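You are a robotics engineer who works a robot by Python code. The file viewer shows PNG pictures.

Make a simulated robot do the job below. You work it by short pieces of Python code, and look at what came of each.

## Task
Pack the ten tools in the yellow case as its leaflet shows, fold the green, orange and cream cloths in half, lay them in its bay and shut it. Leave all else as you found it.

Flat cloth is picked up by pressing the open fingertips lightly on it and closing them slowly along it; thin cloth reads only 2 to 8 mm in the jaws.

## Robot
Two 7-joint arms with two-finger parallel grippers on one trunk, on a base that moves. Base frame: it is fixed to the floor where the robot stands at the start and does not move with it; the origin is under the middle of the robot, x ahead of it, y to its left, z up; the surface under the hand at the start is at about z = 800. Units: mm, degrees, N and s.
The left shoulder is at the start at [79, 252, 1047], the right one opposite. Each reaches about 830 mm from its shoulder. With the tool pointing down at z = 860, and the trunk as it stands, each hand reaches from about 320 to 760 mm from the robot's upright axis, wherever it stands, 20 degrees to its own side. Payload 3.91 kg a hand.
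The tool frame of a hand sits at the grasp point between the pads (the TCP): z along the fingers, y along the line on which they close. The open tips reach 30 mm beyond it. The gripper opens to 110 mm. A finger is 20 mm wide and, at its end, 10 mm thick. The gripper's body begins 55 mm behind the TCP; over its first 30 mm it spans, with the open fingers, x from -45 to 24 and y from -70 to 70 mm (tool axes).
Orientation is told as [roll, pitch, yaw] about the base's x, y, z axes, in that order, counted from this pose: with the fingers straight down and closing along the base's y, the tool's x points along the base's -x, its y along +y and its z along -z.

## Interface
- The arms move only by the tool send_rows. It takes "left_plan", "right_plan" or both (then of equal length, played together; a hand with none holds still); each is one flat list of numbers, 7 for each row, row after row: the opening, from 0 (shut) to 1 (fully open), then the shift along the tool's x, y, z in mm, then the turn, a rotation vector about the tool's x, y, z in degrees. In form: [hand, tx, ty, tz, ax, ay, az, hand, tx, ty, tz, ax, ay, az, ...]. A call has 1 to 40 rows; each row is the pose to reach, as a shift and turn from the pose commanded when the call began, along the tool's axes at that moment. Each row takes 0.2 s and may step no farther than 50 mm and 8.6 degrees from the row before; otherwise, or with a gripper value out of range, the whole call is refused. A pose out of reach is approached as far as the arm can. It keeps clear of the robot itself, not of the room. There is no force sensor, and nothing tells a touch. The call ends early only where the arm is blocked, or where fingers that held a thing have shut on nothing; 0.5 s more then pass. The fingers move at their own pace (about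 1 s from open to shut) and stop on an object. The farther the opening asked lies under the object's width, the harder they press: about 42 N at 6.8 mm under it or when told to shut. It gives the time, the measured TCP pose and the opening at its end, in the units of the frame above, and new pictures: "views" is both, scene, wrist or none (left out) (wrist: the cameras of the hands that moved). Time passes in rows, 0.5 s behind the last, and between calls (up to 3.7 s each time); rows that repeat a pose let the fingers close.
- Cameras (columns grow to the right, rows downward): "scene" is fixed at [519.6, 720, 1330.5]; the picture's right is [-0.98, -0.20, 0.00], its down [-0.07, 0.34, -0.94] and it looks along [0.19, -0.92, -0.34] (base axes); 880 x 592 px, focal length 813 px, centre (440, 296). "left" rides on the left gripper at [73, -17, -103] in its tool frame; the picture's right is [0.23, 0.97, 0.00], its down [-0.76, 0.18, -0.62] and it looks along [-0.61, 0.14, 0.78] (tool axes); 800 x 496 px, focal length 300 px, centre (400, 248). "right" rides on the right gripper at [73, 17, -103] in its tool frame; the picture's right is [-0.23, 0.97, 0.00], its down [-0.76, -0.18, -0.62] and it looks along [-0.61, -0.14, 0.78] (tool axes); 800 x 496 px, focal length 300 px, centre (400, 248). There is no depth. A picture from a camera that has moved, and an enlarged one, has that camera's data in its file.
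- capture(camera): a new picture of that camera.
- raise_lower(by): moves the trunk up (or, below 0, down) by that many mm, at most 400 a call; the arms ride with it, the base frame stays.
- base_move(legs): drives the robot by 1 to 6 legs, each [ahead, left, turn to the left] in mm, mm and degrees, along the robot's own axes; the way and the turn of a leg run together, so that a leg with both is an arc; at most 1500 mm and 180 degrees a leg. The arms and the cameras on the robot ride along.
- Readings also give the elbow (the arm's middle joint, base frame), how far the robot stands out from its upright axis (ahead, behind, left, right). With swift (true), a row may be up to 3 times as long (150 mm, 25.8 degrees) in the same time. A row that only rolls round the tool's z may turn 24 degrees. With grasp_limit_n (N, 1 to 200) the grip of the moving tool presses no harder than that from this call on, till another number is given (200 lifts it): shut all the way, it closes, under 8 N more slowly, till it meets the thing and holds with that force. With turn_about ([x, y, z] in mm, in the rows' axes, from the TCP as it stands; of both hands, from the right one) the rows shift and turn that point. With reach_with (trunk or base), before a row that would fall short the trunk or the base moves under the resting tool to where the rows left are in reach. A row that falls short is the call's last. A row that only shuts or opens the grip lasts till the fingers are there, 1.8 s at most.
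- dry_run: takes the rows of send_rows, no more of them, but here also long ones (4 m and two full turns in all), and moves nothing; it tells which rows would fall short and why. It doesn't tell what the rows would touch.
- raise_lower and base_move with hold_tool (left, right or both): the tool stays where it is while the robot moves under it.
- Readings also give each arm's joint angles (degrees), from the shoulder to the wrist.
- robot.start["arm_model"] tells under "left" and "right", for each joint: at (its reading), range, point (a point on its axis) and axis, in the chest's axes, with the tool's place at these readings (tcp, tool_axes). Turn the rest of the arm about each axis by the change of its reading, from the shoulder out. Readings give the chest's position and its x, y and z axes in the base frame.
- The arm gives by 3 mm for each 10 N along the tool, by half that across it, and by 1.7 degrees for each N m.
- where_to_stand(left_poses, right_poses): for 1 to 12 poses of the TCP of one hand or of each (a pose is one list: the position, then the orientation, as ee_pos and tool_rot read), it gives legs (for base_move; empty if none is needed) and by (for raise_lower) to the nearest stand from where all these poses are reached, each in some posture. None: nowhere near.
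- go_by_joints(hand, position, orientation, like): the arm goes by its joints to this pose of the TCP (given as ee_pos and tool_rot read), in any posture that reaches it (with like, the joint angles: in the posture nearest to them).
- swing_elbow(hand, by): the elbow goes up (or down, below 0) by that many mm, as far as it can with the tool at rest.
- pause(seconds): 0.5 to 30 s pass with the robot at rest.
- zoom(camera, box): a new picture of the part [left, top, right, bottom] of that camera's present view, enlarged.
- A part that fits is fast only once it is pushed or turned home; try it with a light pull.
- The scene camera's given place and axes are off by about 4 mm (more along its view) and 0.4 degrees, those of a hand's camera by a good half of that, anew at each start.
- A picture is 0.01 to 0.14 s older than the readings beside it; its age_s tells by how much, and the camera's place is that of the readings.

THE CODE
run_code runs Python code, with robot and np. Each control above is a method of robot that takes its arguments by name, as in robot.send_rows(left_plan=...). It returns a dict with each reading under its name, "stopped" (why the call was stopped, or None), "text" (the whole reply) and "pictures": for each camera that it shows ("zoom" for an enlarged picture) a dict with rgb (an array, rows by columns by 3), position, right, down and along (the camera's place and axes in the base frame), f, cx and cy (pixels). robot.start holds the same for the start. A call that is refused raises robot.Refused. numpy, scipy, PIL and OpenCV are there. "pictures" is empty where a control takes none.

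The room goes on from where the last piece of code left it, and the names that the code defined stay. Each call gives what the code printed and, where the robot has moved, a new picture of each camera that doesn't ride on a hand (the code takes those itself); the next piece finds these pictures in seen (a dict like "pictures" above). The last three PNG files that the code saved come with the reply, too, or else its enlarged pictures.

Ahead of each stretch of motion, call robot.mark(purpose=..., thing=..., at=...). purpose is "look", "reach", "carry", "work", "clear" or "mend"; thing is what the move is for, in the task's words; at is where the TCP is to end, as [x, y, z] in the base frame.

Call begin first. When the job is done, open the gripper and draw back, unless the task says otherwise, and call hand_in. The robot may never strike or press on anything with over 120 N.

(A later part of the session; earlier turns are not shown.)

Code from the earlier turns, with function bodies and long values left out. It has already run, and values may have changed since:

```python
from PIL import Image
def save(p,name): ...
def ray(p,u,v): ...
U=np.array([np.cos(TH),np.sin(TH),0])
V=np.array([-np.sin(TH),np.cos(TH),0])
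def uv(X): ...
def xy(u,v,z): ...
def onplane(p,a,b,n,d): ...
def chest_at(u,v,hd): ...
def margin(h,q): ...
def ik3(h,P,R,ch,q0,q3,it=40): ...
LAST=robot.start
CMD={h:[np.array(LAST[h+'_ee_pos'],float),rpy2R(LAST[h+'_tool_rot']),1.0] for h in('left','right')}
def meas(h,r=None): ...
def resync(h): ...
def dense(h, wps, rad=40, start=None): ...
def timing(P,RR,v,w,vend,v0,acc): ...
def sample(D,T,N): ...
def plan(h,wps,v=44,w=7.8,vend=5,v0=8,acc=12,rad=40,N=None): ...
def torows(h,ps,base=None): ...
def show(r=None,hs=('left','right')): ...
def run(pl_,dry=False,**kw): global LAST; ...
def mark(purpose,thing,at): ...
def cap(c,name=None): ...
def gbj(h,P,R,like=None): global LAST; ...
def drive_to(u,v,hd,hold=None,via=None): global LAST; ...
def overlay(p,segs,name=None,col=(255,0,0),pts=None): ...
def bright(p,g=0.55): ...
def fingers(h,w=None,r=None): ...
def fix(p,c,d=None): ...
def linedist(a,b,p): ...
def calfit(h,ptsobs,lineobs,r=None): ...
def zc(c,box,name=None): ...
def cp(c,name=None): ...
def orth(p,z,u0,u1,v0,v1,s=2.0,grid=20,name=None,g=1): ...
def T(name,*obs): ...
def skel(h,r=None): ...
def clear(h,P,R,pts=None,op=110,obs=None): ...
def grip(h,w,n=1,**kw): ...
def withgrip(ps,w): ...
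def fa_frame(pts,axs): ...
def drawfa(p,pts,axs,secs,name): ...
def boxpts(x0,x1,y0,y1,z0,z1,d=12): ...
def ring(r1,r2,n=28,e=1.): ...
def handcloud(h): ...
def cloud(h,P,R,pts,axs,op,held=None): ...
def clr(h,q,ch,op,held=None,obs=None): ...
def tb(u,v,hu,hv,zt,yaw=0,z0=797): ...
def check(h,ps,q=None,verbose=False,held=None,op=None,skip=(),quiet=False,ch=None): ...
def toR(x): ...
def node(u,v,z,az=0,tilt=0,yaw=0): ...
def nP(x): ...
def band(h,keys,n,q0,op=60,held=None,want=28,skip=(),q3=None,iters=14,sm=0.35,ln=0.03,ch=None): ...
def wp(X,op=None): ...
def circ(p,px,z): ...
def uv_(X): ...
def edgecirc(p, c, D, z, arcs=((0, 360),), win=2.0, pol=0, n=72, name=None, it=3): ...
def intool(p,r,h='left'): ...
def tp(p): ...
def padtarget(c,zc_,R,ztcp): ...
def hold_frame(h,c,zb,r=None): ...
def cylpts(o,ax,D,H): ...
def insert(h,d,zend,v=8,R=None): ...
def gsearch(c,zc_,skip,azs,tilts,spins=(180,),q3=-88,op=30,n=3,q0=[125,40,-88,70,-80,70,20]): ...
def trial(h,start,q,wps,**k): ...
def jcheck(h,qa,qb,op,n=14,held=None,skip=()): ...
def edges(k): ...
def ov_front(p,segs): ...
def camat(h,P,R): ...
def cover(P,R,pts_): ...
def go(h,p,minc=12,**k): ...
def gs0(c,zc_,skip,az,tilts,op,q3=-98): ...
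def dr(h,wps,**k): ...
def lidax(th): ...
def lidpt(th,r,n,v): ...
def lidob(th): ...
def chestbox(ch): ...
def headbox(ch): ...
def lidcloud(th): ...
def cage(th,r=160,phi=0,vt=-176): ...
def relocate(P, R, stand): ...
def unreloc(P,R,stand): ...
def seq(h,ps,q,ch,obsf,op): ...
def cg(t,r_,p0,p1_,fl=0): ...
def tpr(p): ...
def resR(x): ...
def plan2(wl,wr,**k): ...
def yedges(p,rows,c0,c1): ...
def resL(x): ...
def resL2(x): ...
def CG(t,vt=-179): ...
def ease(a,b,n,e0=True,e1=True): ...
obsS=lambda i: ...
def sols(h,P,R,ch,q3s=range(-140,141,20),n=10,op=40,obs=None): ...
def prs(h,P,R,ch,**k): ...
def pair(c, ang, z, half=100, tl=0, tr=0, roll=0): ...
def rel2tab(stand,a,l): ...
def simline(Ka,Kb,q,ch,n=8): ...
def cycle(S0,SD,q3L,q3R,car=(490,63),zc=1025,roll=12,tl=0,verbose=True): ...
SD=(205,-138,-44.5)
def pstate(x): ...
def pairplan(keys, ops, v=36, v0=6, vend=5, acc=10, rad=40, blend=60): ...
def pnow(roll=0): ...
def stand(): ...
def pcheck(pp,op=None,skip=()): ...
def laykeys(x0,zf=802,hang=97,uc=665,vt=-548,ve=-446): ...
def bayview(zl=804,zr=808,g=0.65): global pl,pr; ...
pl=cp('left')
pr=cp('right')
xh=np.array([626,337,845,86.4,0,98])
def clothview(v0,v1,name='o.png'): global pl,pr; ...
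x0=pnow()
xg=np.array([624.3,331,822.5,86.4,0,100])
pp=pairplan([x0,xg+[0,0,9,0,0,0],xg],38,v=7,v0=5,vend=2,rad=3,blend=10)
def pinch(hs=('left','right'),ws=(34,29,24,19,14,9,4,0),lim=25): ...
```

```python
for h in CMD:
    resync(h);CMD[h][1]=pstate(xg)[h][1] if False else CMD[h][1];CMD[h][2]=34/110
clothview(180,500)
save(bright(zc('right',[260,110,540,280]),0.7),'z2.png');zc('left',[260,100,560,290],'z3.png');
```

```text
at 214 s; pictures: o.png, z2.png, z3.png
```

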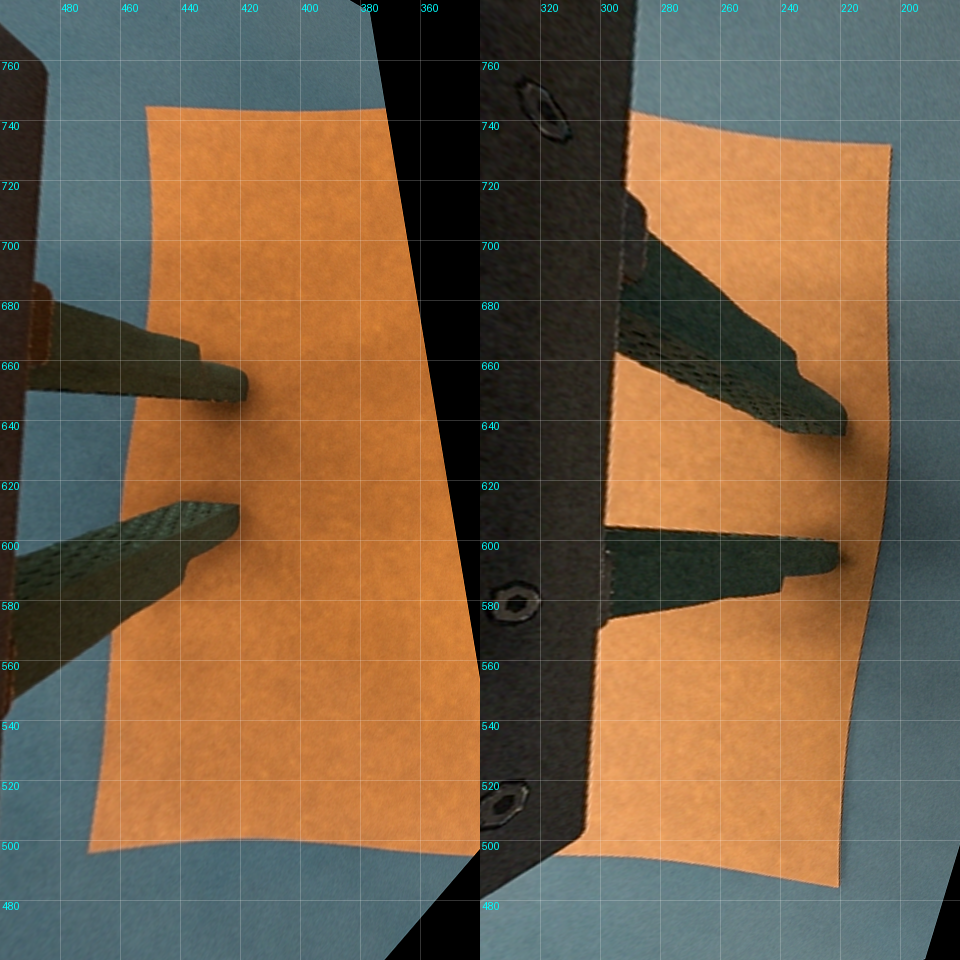

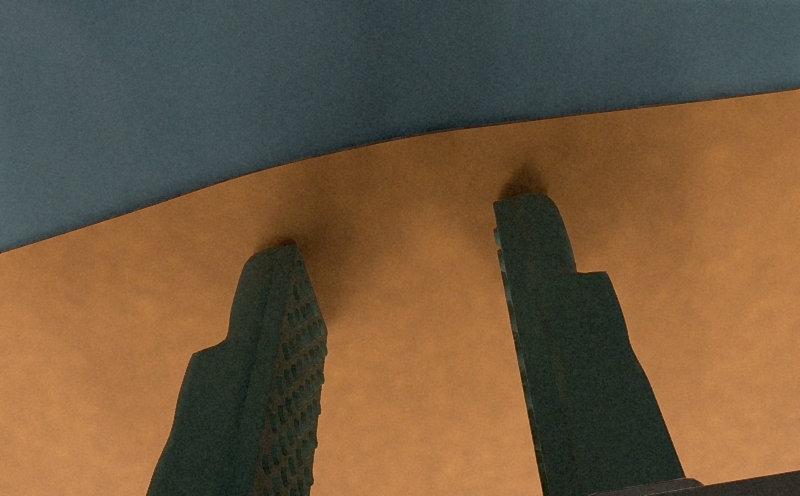

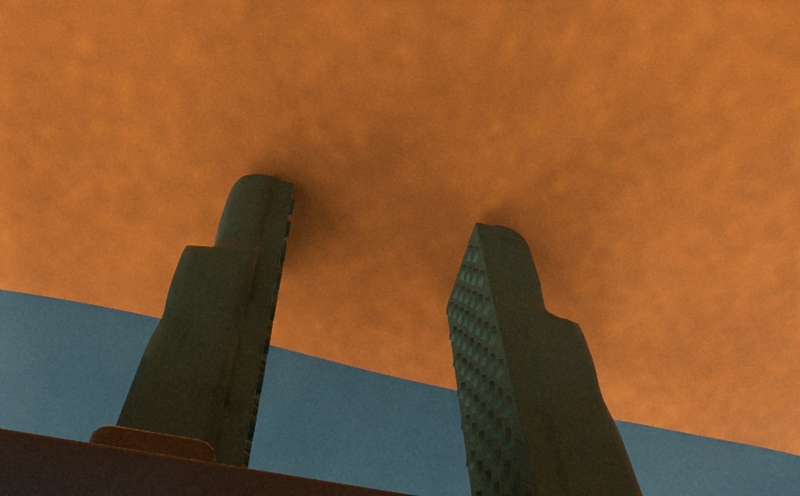

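```python
pp={}
for h in CMD:
    P=CMD[h][0]-[0,0,4.3];R=CMD[h][1]
    pp[h]=[(P,R,34/110),(P,R,34/110)]+[(P,R,w/110) for w in(29,24,19,14,9,4,0)]
run(pp)
clothview(180,500)
save(bright(zc('right',[260,110,540,280]),0.7),'z2.png');zc('left',[260,100,560,290],'z3.png');
```

```text
left uv [629.6 427.9 826.6] err [-0.6 -0.9  4. ] 0.22 grip 1.8 q [141, 27, -117, 111, -80, 68, -11] elbow [ 565.4  707.2 1129. ]
right uv [618.9 230.8 830.5] err [0.8 0.3 3.7] 0.36 grip 2.2 q [124, 29, -96, 109, 89, -85, -10] elbow [ 516.   -59.2 1048.1]
at 217 s; pictures: scene, o.png, z2.png, z3.png
```

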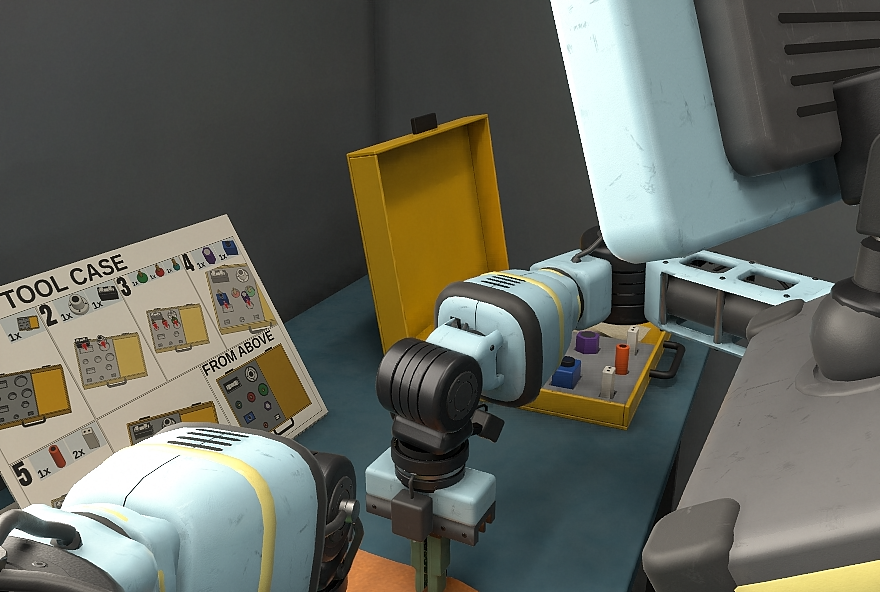

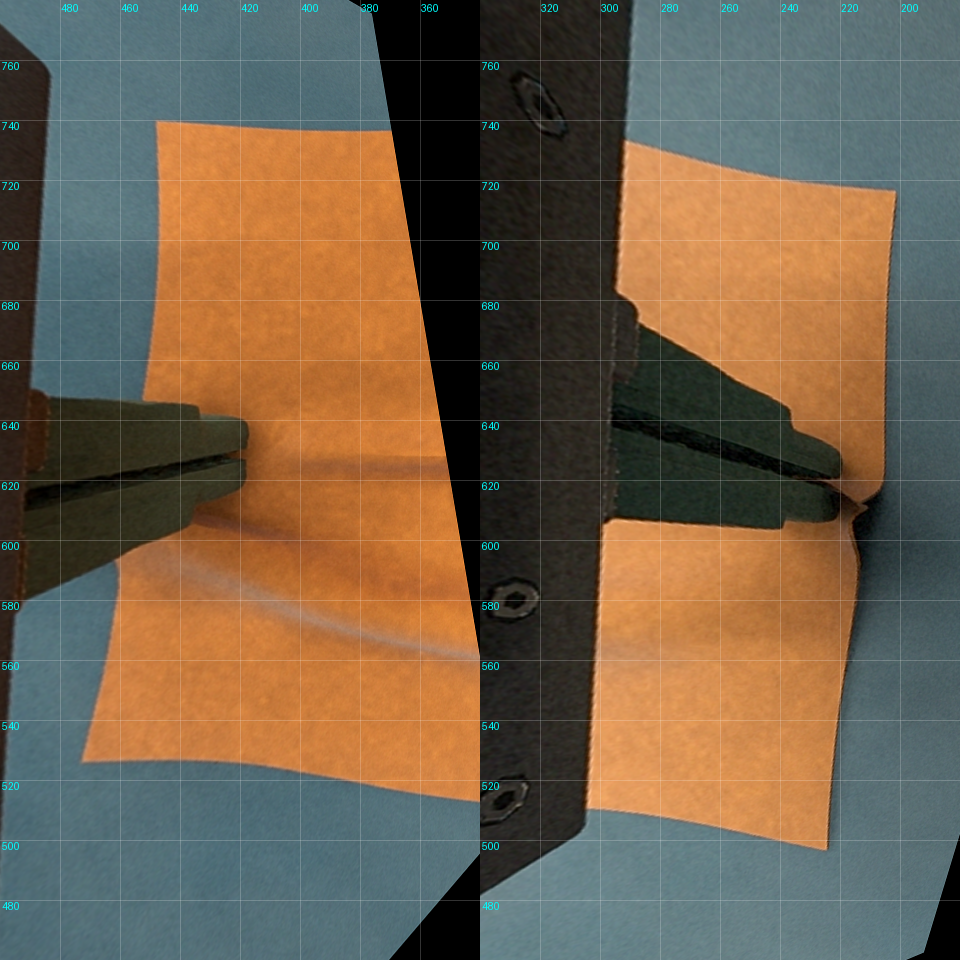

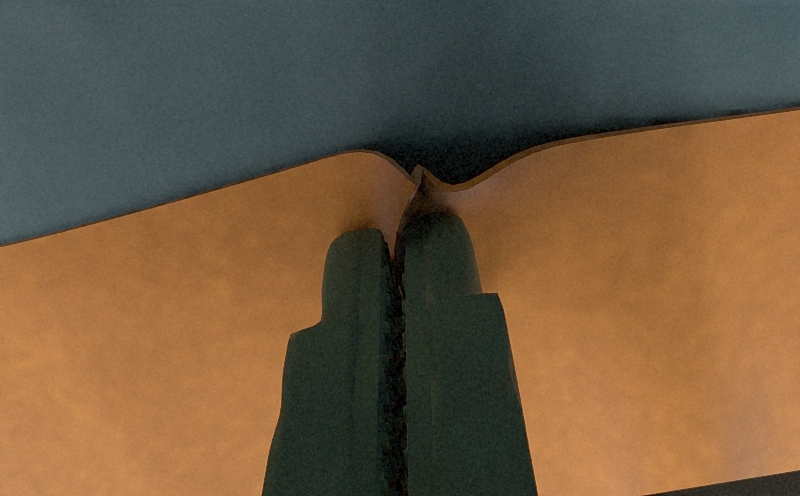

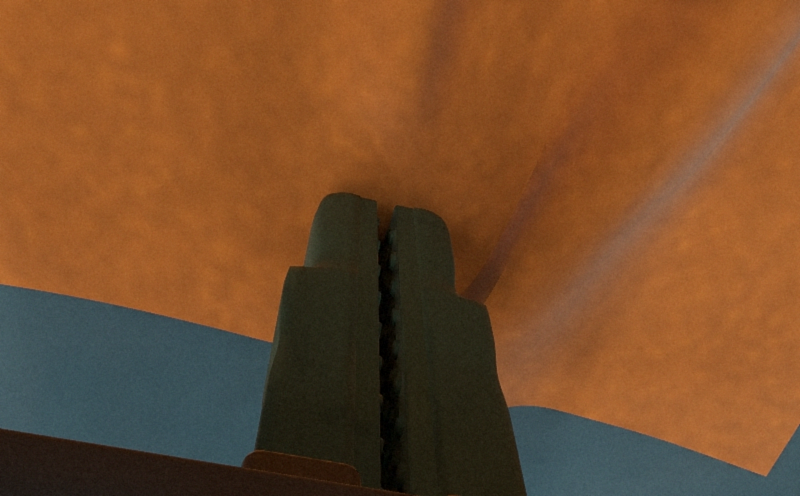

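```python
x0=pnow();print(x0.round(1));HALF=x0[5]+0.5
x1=x0+[0,0,32,0,0,0.5]
mark('work','orange cloth',xy(*x1[:3]))
run(pairplan([x0,x1],0,v=12,v0=4,vend=6,acc=4,blend=200))
pl=cp('left');pr=cp('right');save(pl,'l.png')
save(bright(zc('right',[260,80,540,260]),0.7),'z2.png');zc('left',[260,100,560,290],'z3.png');
```

```text
[624.1 329.6 822.7  86.6   0.   99.5]
left uv [630.2 428.8 854.3] err [ 0.1 -0.6 -0.4] 0.29 grip 1.4 q [144, 28, -115, 112, -78, 70, -12] elbow [ 559.   713.  1142.1]
right uv [619.1 230.  857.8] err [ 1.  -0.  -0.9] 0.38 grip 2.2 q [126, 30, -93, 110, 92, -87, -11] elbow [ 514.   -60.7 1060.8]
at 218 s; pictures: scene, l.png, z2.png, z3.png
```

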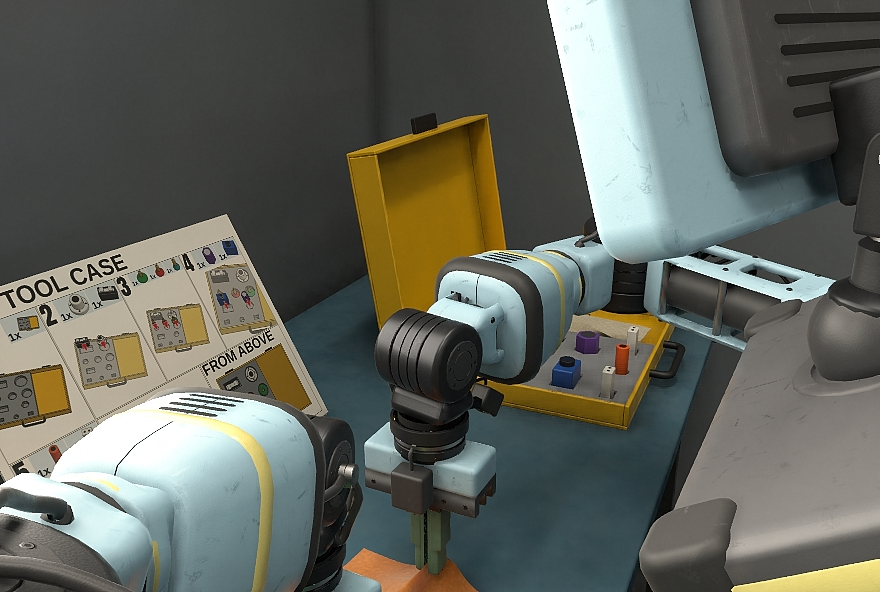

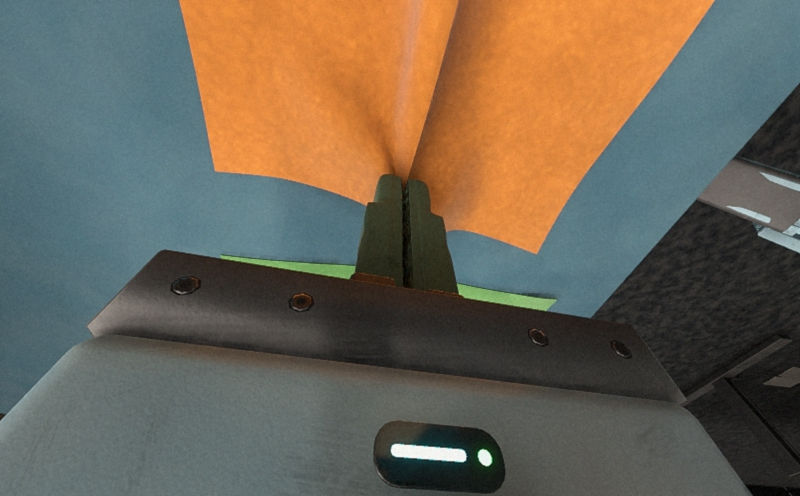

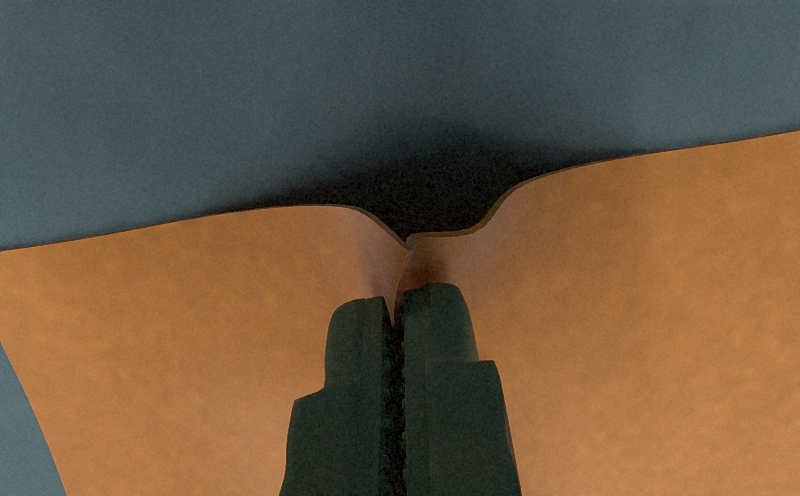

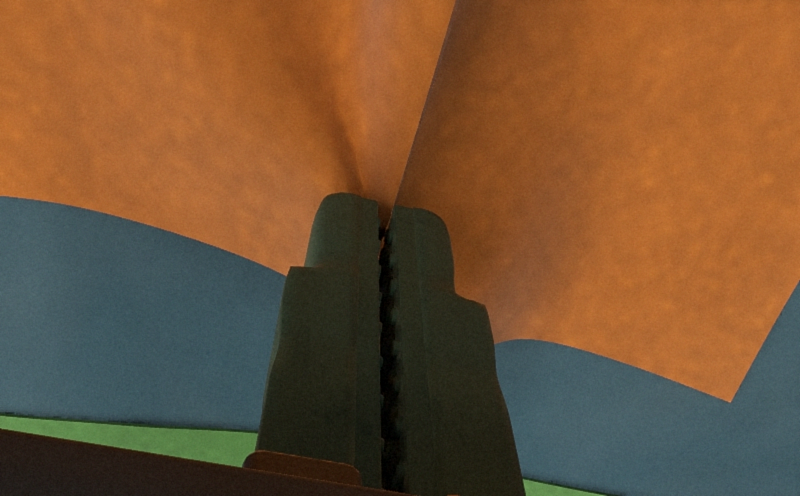

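```python
x0=pnow();S=stand();HALF=x0[5]-1
xc=np.array([*rel2tab(S,490,68),1035,S[2]-SD[2],0,HALF])
x1=x0.copy();x1[2]=945;x1[5]=HALF
pp=pairplan([x0,x1,xc],0,v=26,v0=7,acc=6,rad=35,blend=110)
qq=pcheck(pp,skip=('table',))
mark('work','orange cloth',xy(*xc[:3]))
run(pp,grasp_limit_n=40)
pl=cp('left');pr=cp('right');save(pl,'l.png')
save(bright(zc('right',[280,70,520,230]),0.7),'z2.png')
```

```text
rows 13 min clear ((256.8, 'leaflet'), 0) max err 0.0 min margin 19 end q [150, 25, -101, 81, -66, 95, -81] elbow [ 548.5  696.3 1184.5]
rows 13 min clear ((174.4, 'white1'), 0) max err 0.0 min margin 19 end q [147, 15, -85, 100, 115, -96, 43] elbow [ 517.5   23.4 1182.1]
left uv [ 731.3  450.5 1033.8] err [ 0.4 -0.1 -1.2] 0.14 grip 1.4 q [150, 25, -101, 81, -66, 95, -81] elbow [ 548.2  696.2 1186. ]
right uv [ 581.   321.3 1038.3] err [ 0.4 -0.8 -0.7] 0.25 grip 2.2 q [147, 15, -86, 100, 115, -96, 42] elbow [ 516.6   22.7 1183.2]
at 222 s; pictures: scene, l.png, z2.png
```

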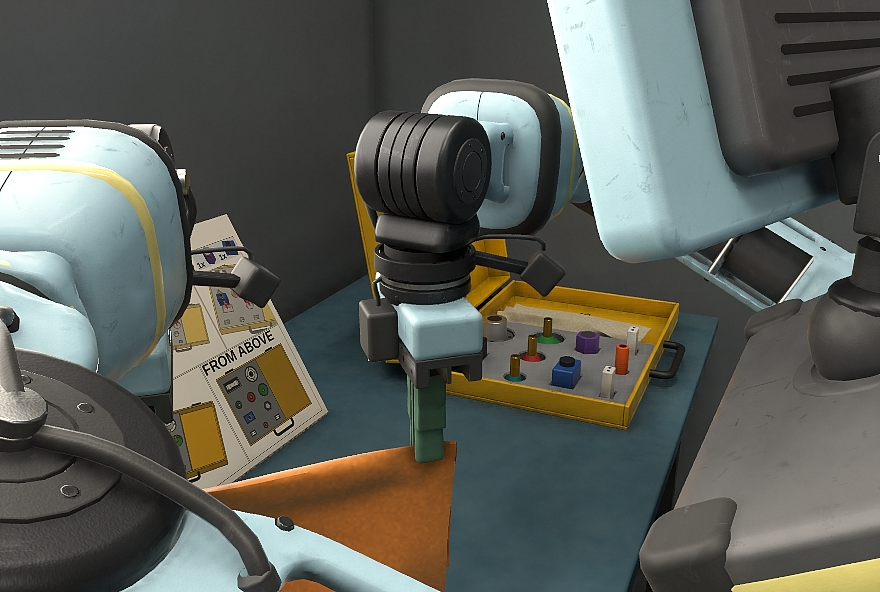

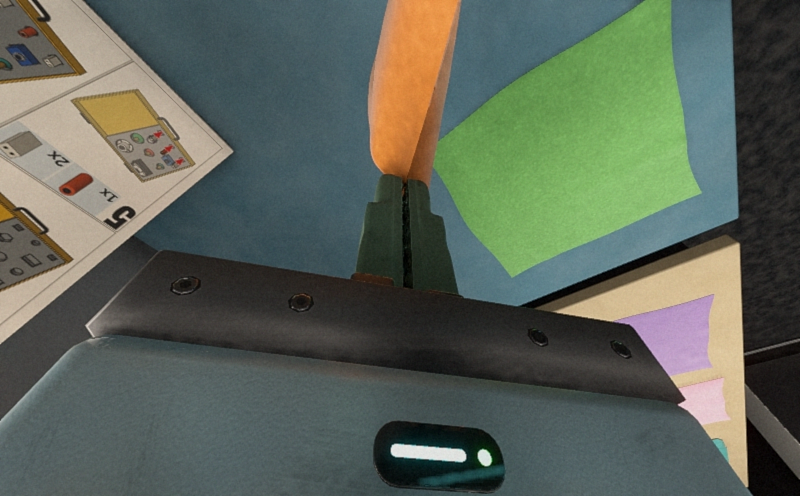

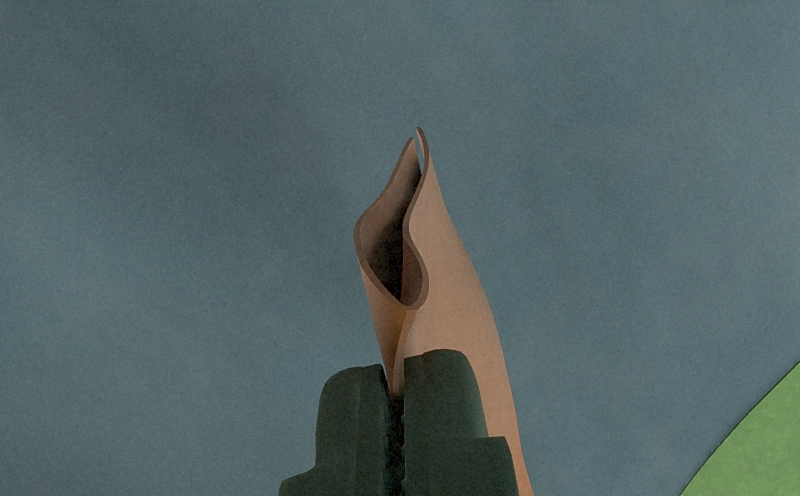

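```python
ps=cp('scene');z2=zc('right',[280,70,520,230])
a=np.radians(xc[3]);n=-U*np.sin(a)+V*np.cos(a);d=U*np.cos(a)+V*np.sin(a);C=xy(*xc[:3])
for px in[(456,442),(452,500),(448,560),(447,590),(429,462)]:
    o,dd=ray(ps,*px);X=o+dd*((C-o)@n)/(dd@n);print(px,round((X-C)@d),round(X[2]))
for px in[(412,139),(419,127),(356,230),(405,240),(410,308)]:
    o,dd=ray(z2,*px);print(px,[(int(z),round((o+dd*(z-o[2])/dd[2]-C)@d),round((o+dd*(z-o[2])/dd[2]-C)@n)) for z in(1000,950,900,880,860)])
zz=zc('scene',[200,400,500,592],'z.png')
```

```text
(456, 442) -120 1013
(452, 500) -117 962
(448, 560) -114 905
(447, 590) -113 876
(429, 462) -99 999
(412, 139) [(1000, -139, 9), (950, -126, 7), (900, -113, 5), (880, -108, 4), (860, -103, 3)]
(419, 127) [(1000, -141, 10), (950, -128, 9), (900, -115, 7), (880, -110, 6), (860, -105, 6)]
(356, 230) [(1000, -128, -2), (950, -111, -8), (900, -94, -14), (880, -88, -17), (860, -81, -19)]
(405, 240) [(1000, -125, 5), (950, -107, 1), (900, -89, -2), (880, -82, -4), (860, -74, -5)]
(410, 308) [(1000, -113, 3), (950, -92, -1), (900, -70, -5), (880, -61, -7), (860, -52, -9)]
at 222 s; pictures: z.png
```

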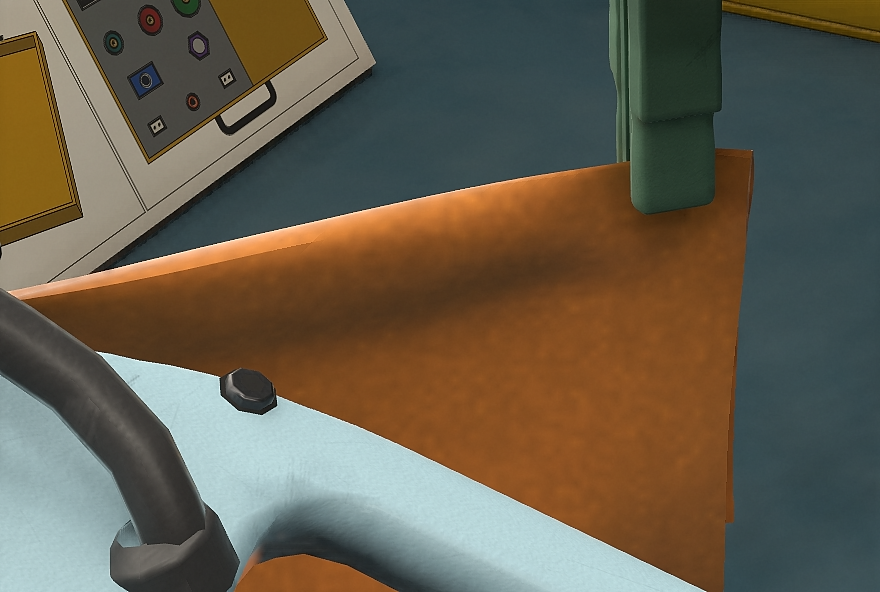

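```python
def arcstands(S0,S1,n=13):
    th=np.radians(S1[2]-S0[2]);d=np.array(S1[:2])-np.array(S0[:2]);out=[]
    for t in np.linspace(0,1,n):
        k=t*np.sinc(th*t/2/np.pi)/np.sinc(th/2/np.pi);a=th*(t-1)/2
        p=np.array(S0[:2])+k*np.array([d[0]*np.cos(a)-d[1]*np.sin(a),d[0]*np.sin(a)+d[1]*np.cos(a)]);out.append((p[0],p[1],S0[2]+np.degrees(th)*t))
    return out
S=stand()
for s_ in arcstands(S,SD,9):
    ch=chest_at(*s_);print(np.round(s_),[clr(h,np.array(LAST[h+'_joint angles']),ch,4) for h in('left','right')])
mark('carry','orange cloth',xy(*rel2tab(SD,490,68),1035))
r=drive_to(*SD)
pl=cp('left');pr=cp('right');save(pl,'l.png');save(pr,'r.png');zz=zc('scene',[470,190,710,350],'z.png')
```

```text
[162. 353.  -4.] [(201.1, 'table'), (211.5, 'table')]
[186. 295.  -9.] [(176.6, 'table'), (211.5, 'table')]
[205. 235. -14.] [(159.8, 'table'), (211.5, 'table')]
[219. 173. -19.] [(149.5, 'table'), (211.5, 'table')]
[227. 111. -24.] [(103.3, 'lidL'), (191.0, 'white1')]
[230.  48. -29.] [(33.2, 'lidL'), (151.3, 'white1')]
[227. -14. -34.] [(51.0, 'lidT'), (144.8, 'orange')]
[219. -77. -39.] [(81.7, 'lidT'), (112.3, 'wall')]
[ 205. -138.  -44.] [(88.0, 'lidL'), (44.2, 'wall')]
legs [[ 245.7 -438.8  -40.5]]
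stopped None stand [ 196.6 -136.9    0. ] -45.2
left uv [ 690.3 -438.9 1033.8] err [0. 0. 0.] 0.0 grip 1.4 q [150, 25, -101, 81, -66, 95, -81] elbow [ 713.7 -132.5 1186. ]
right uv [ 492.5 -438.1 1037.9] err [0. 0. 0.] 0.0 grip 2.2 q [147, 15, -86, 100, 115, -96, 42] elbow [ 247.6 -620.9 1183. ]
at 227 s; pictures: scene, l.png, r.png, z.png
```

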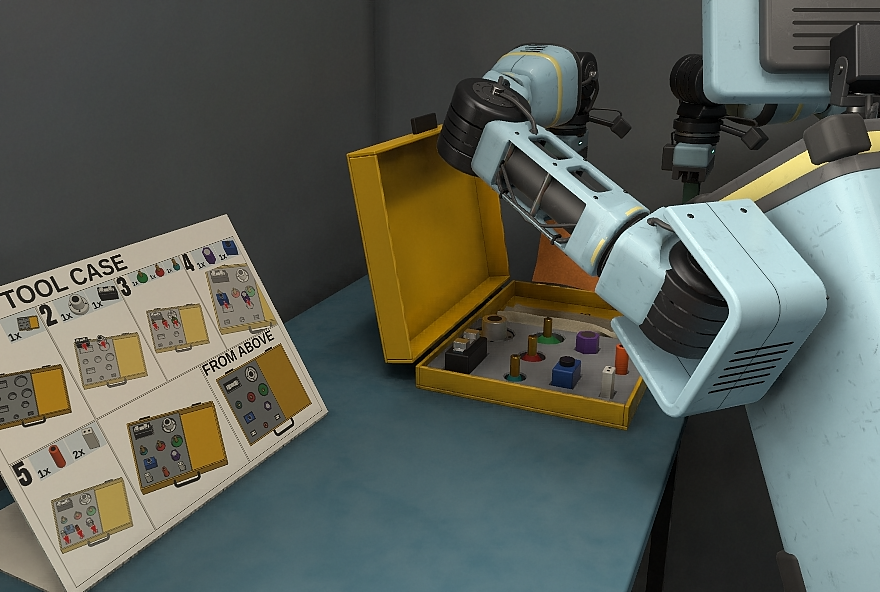

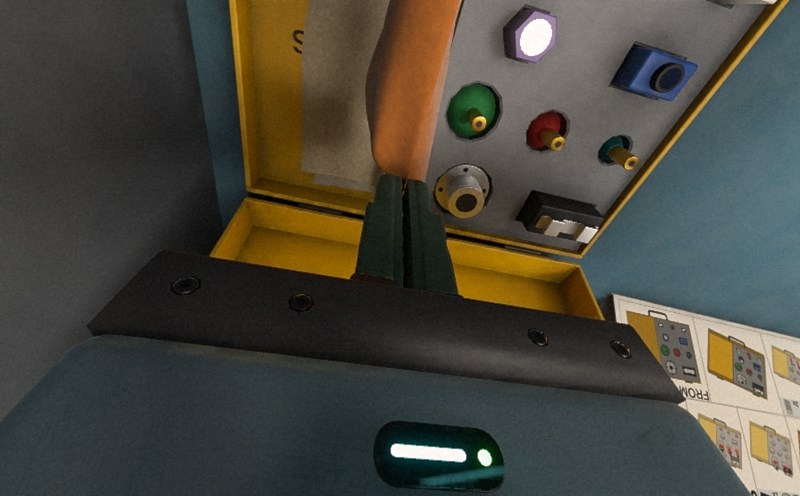

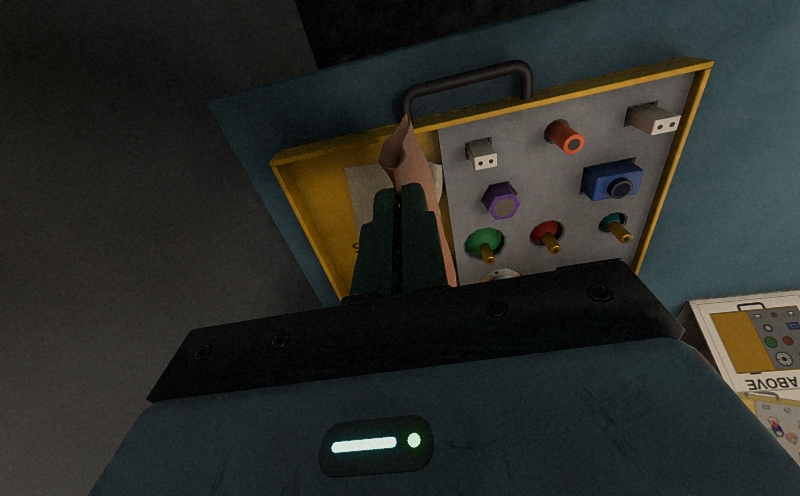

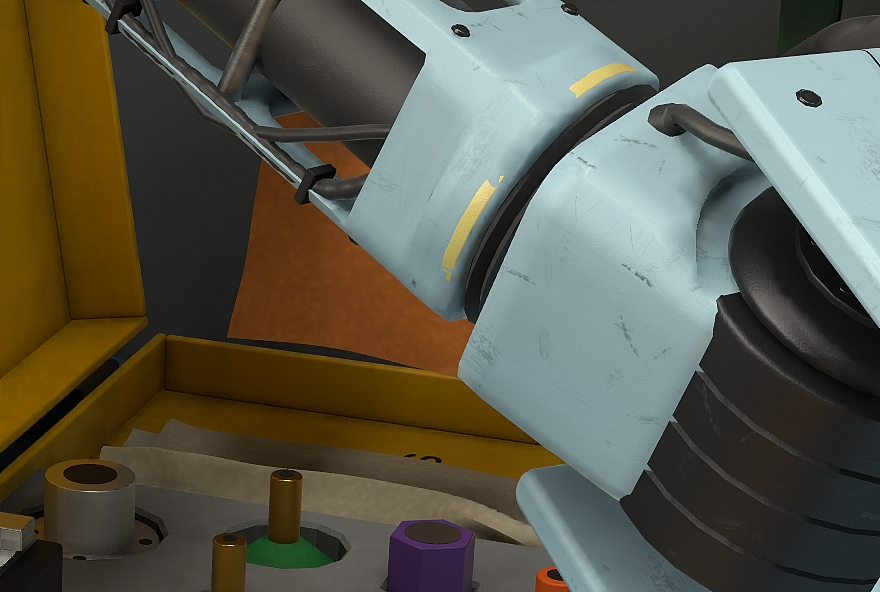

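```python
x0=pnow();print(x0.round(1));C=xy(*x0[:3])
for px in[(228,337),(262,150),(350,352),(455,375)]:
    print(px,uv(onplane(zz,*px,V,x0[1]+5)))
for px,vv in[((102,447),-432),((300,470),-440),((170,420),-534),((133,428),-518)]:
    print(px,uv(onplane(zz,*px,V,vv)))
for px,vv in[((166,335),-582),((95,472),-352),((286,472),-366)]:
    print('ref',px,uv(onplane(zz,*px,V,vv)))
```

```text
[ 591.4 -438.5 1033.8   -0.2    0.    98.9]
(228, 337) [ 732.9 -433.5  885.6]
(262, 150) [ 720.7 -433.5  975.6]
(350, 352) [ 675.5 -433.5  886.4]
(455, 375) [ 627.3 -433.5  882.3]
(102, 447) [ 791.9 -432.   823. ]
(300, 470) [ 697.6 -440.   823.3]
(170, 420) [ 791.7 -534.   801.6]
(133, 428) [ 805.8 -518.   800.7]
ref (166, 335) [ 810.9 -582.   829.1]
ref (95, 472) [ 767.  -352.   843.3]
ref (286, 472) [ 683.7 -366.   851.4]
at 227 s; pictures: none, as the robot has not moved
```

```python
uc=655
keys=[x0,[uc,-546,1005,0,8,HALF],[uc,-549,956,0,10,HALF],[uc,-500,905,0,12,HALF],[uc,-450,852,0,12,HALF],[uc,-429,846,0,12,HALF]]
pp=pairplan(keys,0,v=22,rad=[30,8,15,8],vend=4,acc=6)
pcheck(pp,op=4,skip=('table',));print(run(pp,dry=True))
mark('carry','orange cloth',xy(*keys[-1][:3]))
run(pp)
bayview(807,811)
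```

```text
rows 18 min clear ((38.2, 'flange'), 17) max err 0.0 min margin 20 end q [134, 37, -109, 90, -83, 66, -83] elbow [ 756.6  -86.5 1090.9]
rows 18 min clear ((29.0, 'rimF'), 15) max err 0.0 min margin 17 end q [133, 1, -102, 94, 91, -86, 47] elbow [ 325.6 -585.8 1096.7]
every row is in reach
left uv [ 753.8 -427.3  845.2] err [ 0.2  1.7 -0.8] 0.24 grip 1.4 q [133, 38, -108, 91, -83, 66, -84] elbow [ 757.6  -84.1 1087.9]
right uv [ 556.7 -427.8  849.7] err [ 1.   1.  -0.3] 0.3 grip 2.2 q [133, 1, -102, 94, 91, -86, 47] elbow [ 325.5 -583.7 1097.9]
at 233 s; pictures: scene, o.png, z2.png, z3.png
```

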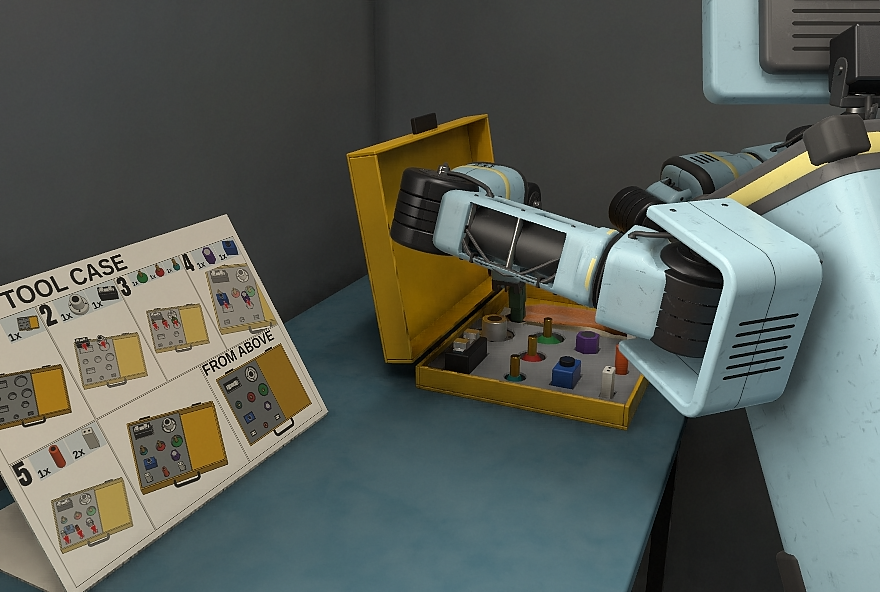

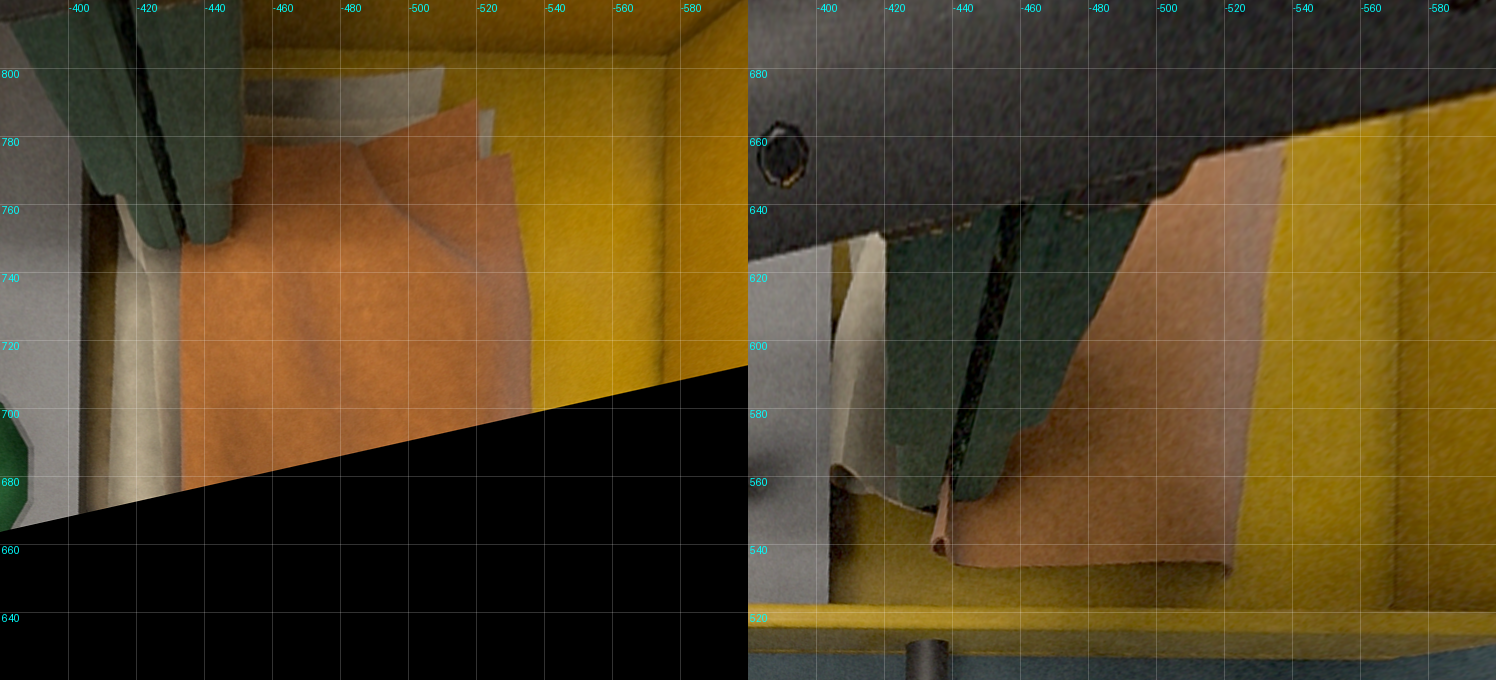

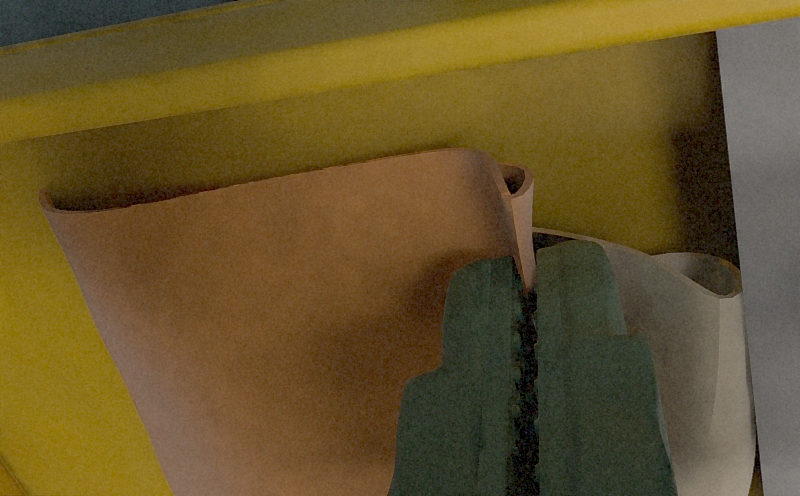

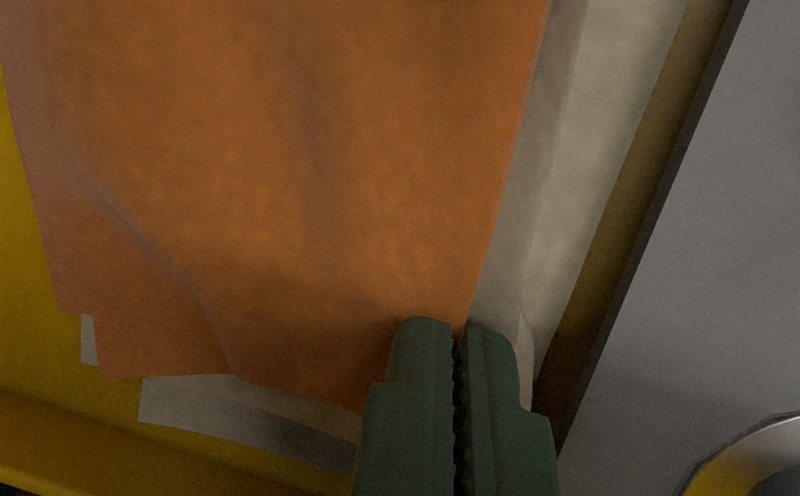

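```python
x0=pnow(12)
def tipkey(v,z,roll=12,uc=655):return [uc,v+30*np.sin(np.radians(roll)),z+30*np.cos(np.radians(roll)),0,roll,HALF]
keys=[x0,tipkey(-455,880),tipkey(-505,950,10),tipkey(-566,950,10)]
pp=pairplan(keys,0,v=24,rad=[25,25],vend=4,v0=5,acc=6)
pcheck(pp,op=4,skip=('table',));print(run(pp,dry=True))
mark('mend','orange cloth',xy(*keys[-1][:3]))
run(pp)
bayview(804,808)
z2=zc('right',[240,60,480,210]);save(bright(z2,0.55),'z2.png');zz=zc('scene',[470,190,710,350],'z3.png')
```

```text
rows 12 min clear ((42.0, 'lidL'), 0) max err 0.0 min margin 29 end q [139, 8, -101, 43, -71, 85, -100] elbow [ 671.4 -232.6 1129.6]
rows 12 min clear ((29.0, 'rimF'), 0) max err 0.0 min margin 19 end q [142, 13, -95, 83, 99, -96, 23] elbow [ 263.7 -624.9 1150.4]
every row is in reach
left uv [ 754.1 -558.7  979.5] err [ 0.5  2.  -0. ] 0.14 grip 1.4 q [138, 8, -101, 44, -72, 85, -100] elbow [ 674.  -229.7 1130. ]
right uv [ 556.6 -559.7  983.9] err [0.8 1.  0.4] 0.24 grip 2.2 q [141, 13, -94, 83, 98, -96, 23] elbow [ 264.6 -624.2 1149. ]
at 236 s; pictures: scene, o.png, z2.png, z3.png
```

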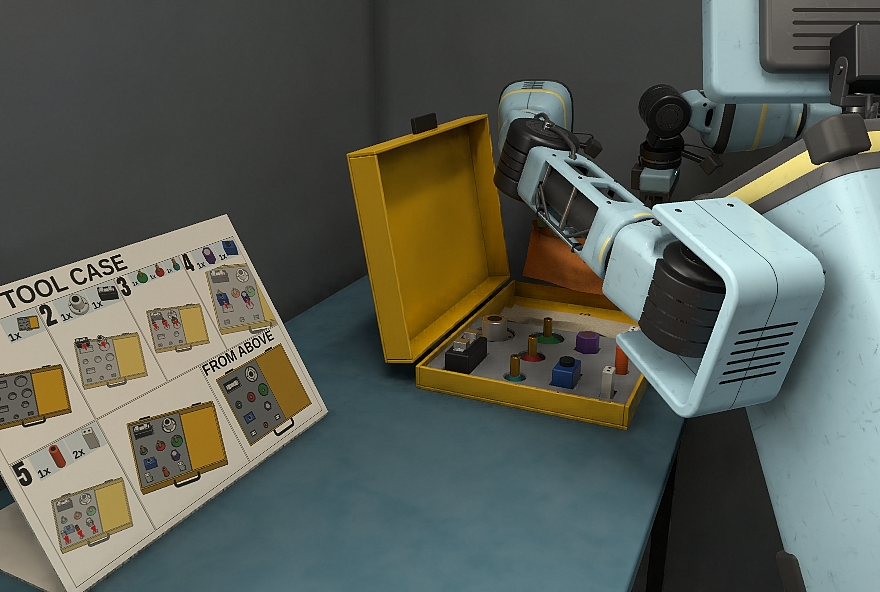

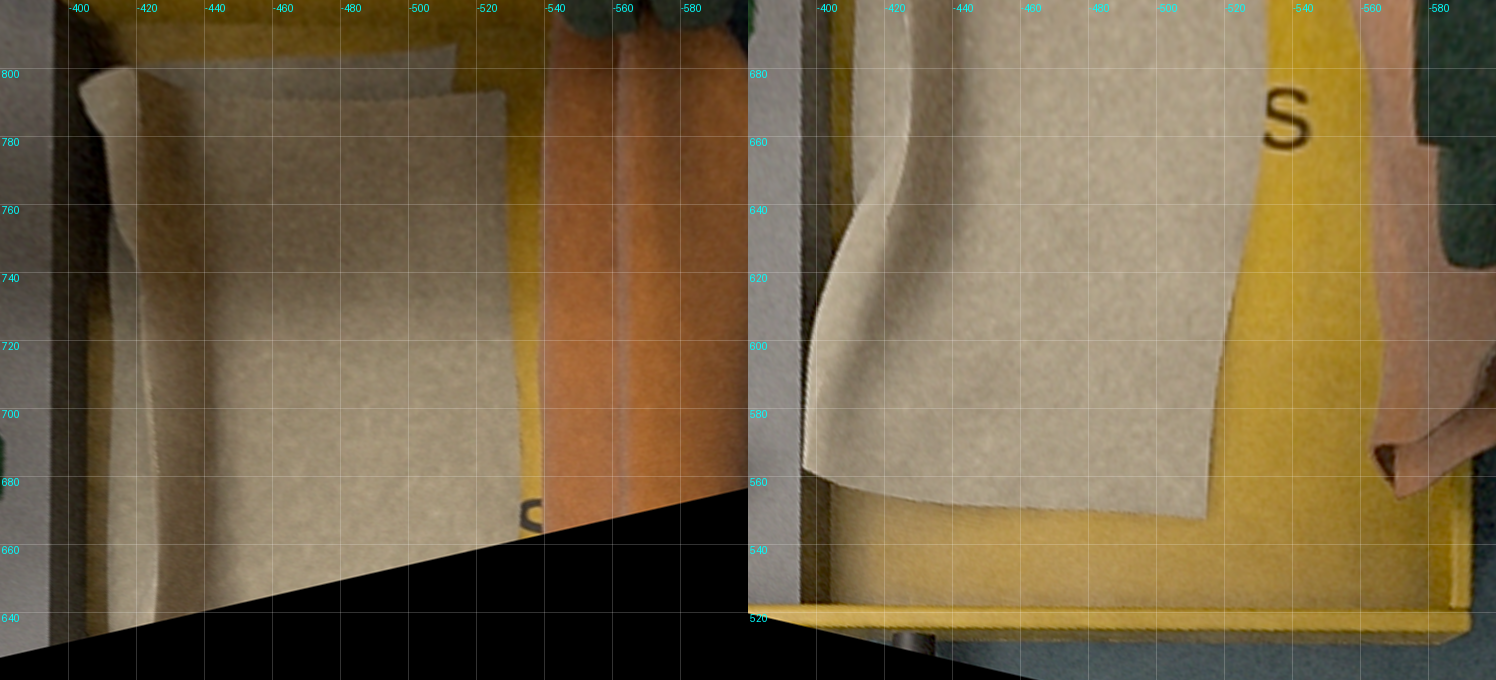

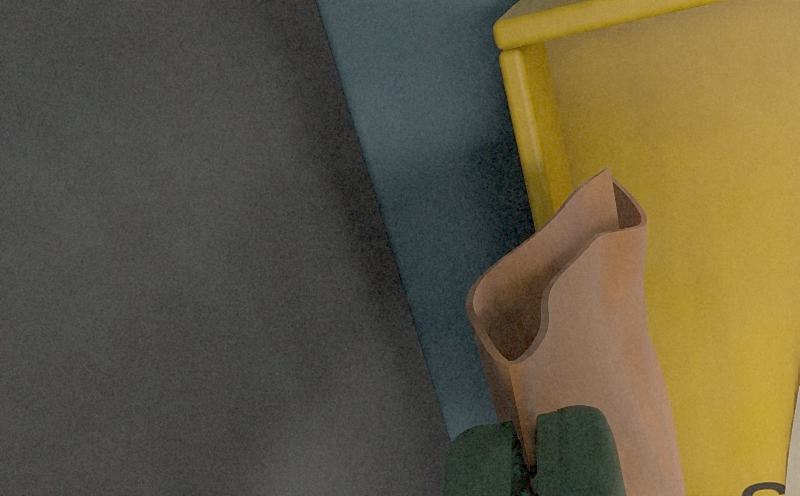

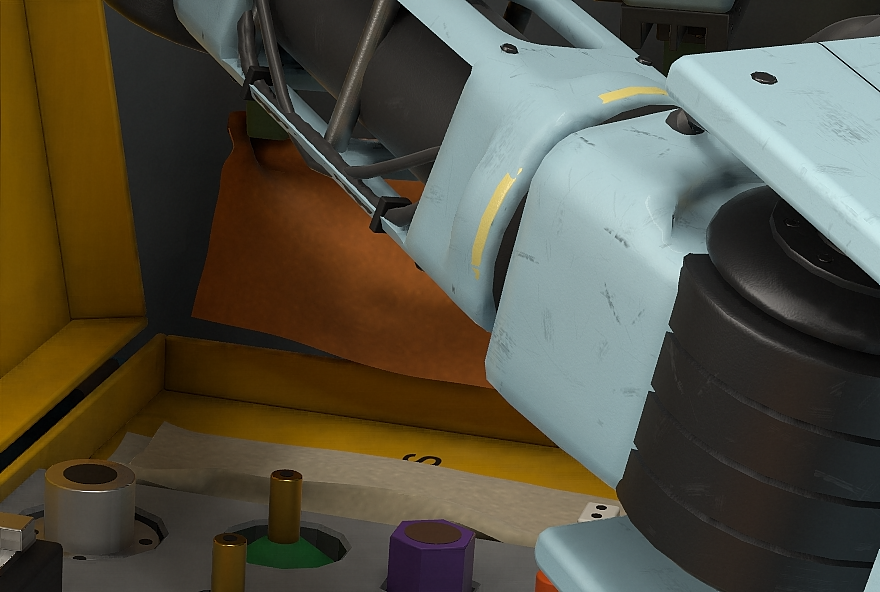

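```python
for px in[(193,317),(280,335),(340,357),(420,376),(482,386),(228,113),(265,138)]:
    print(px,[uv(onplane(zz,*px,V,vv)).tolist() for vv in(-545,-560)])
for px in[(610,170),(647,220),(468,305),(545,300),(515,362),(600,235)]:
    o,dd=ray(z2,*px);print(px,[uv(o+dd*(z-o[2])/dd[2]).round().tolist() for z in(930,890,860,840,825)])
save(pl,'l.png');save(bright(pr,0.7),'r.png')
```

```text
(193, 317) [[785.1, -545.0, 853.9], [789.8, -560.0, 848.6]]
(280, 335) [[739.8, -545.0, 850.6], [744.0, -560.0, 845.3]]
(340, 357) [[708.9, -545.0, 843.4], [712.8, -560.0, 838.0]]
(420, 376) [[668.5, -545.0, 839.2], [672.0, -560.0, 833.8]]
(482, 386) [[638.0, -545.0, 838.5], [641.1, -560.0, 833.1]]
(228, 113) [[771.1, -545.0, 960.5], [775.7, -560.0, 956.4]]
(265, 138) [[752.0, -545.0, 950.0], [756.3, -560.0, 945.8]]
(610, 170) [[521.0, -549.0, 930.0], [532.0, -556.0, 890.0], [540.0, -561.0, 860.0], [545.0, -564.0, 840.0], [549.0, -567.0, 825.0]]
(647, 220) [[529.0, -545.0, 930.0], [542.0, -551.0, 890.0], [552.0, -555.0, 860.0], [558.0, -557.0, 840.0], [563.0, -559.0, 825.0]]
(468, 305) [[538.0, -577.0, 930.0], [553.0, -590.0, 890.0], [564.0, -600.0, 860.0], [572.0, -607.0, 840.0], [577.0, -612.0, 825.0]]
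(545, 300) [[539.0, -564.0, 930.0], [554.0, -574.0, 890.0], [566.0, -581.0, 860.0], [574.0, -586.0, 840.0], [579.0, -590.0, 825.0]]
(515, 362) [[549.0, -571.0, 930.0], [567.0, -583.0, 890.0], [580.0, -592.0, 860.0], [589.0, -599.0, 840.0], [596.0, -603.0, 825.0]]
(600, 235) [[530.0, -553.0, 930.0], [543.0, -560.0, 890.0], [553.0, -566.0, 860.0], [560.0, -569.0, 840.0], [564.0, -572.0, 825.0]]
at 236 s; pictures: l.png, r.png
```

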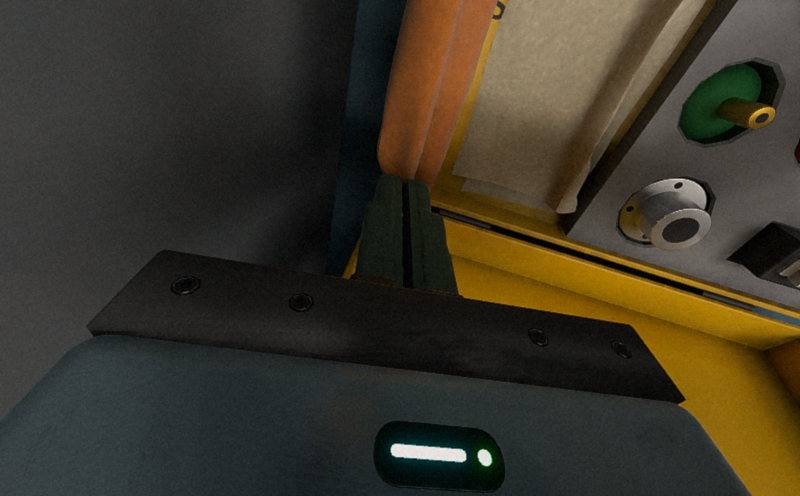

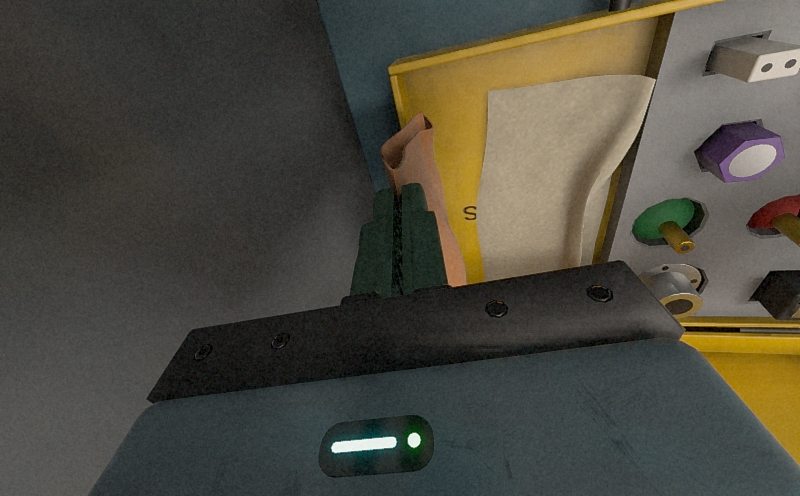

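```python
z2=zc('right',[350,100,480,200]);save(bright(z2,0.55),'z2.png')
z3=zc('left',[330,0,560,200]);save(bright(z3,0.8),'z3.png')
zz2=zc('scene',[510,205,630,305]);save(bright(zz2,0.6),'z.png')
```

```text
at 236 s; pictures: z2.png, z3.png, z.png
```

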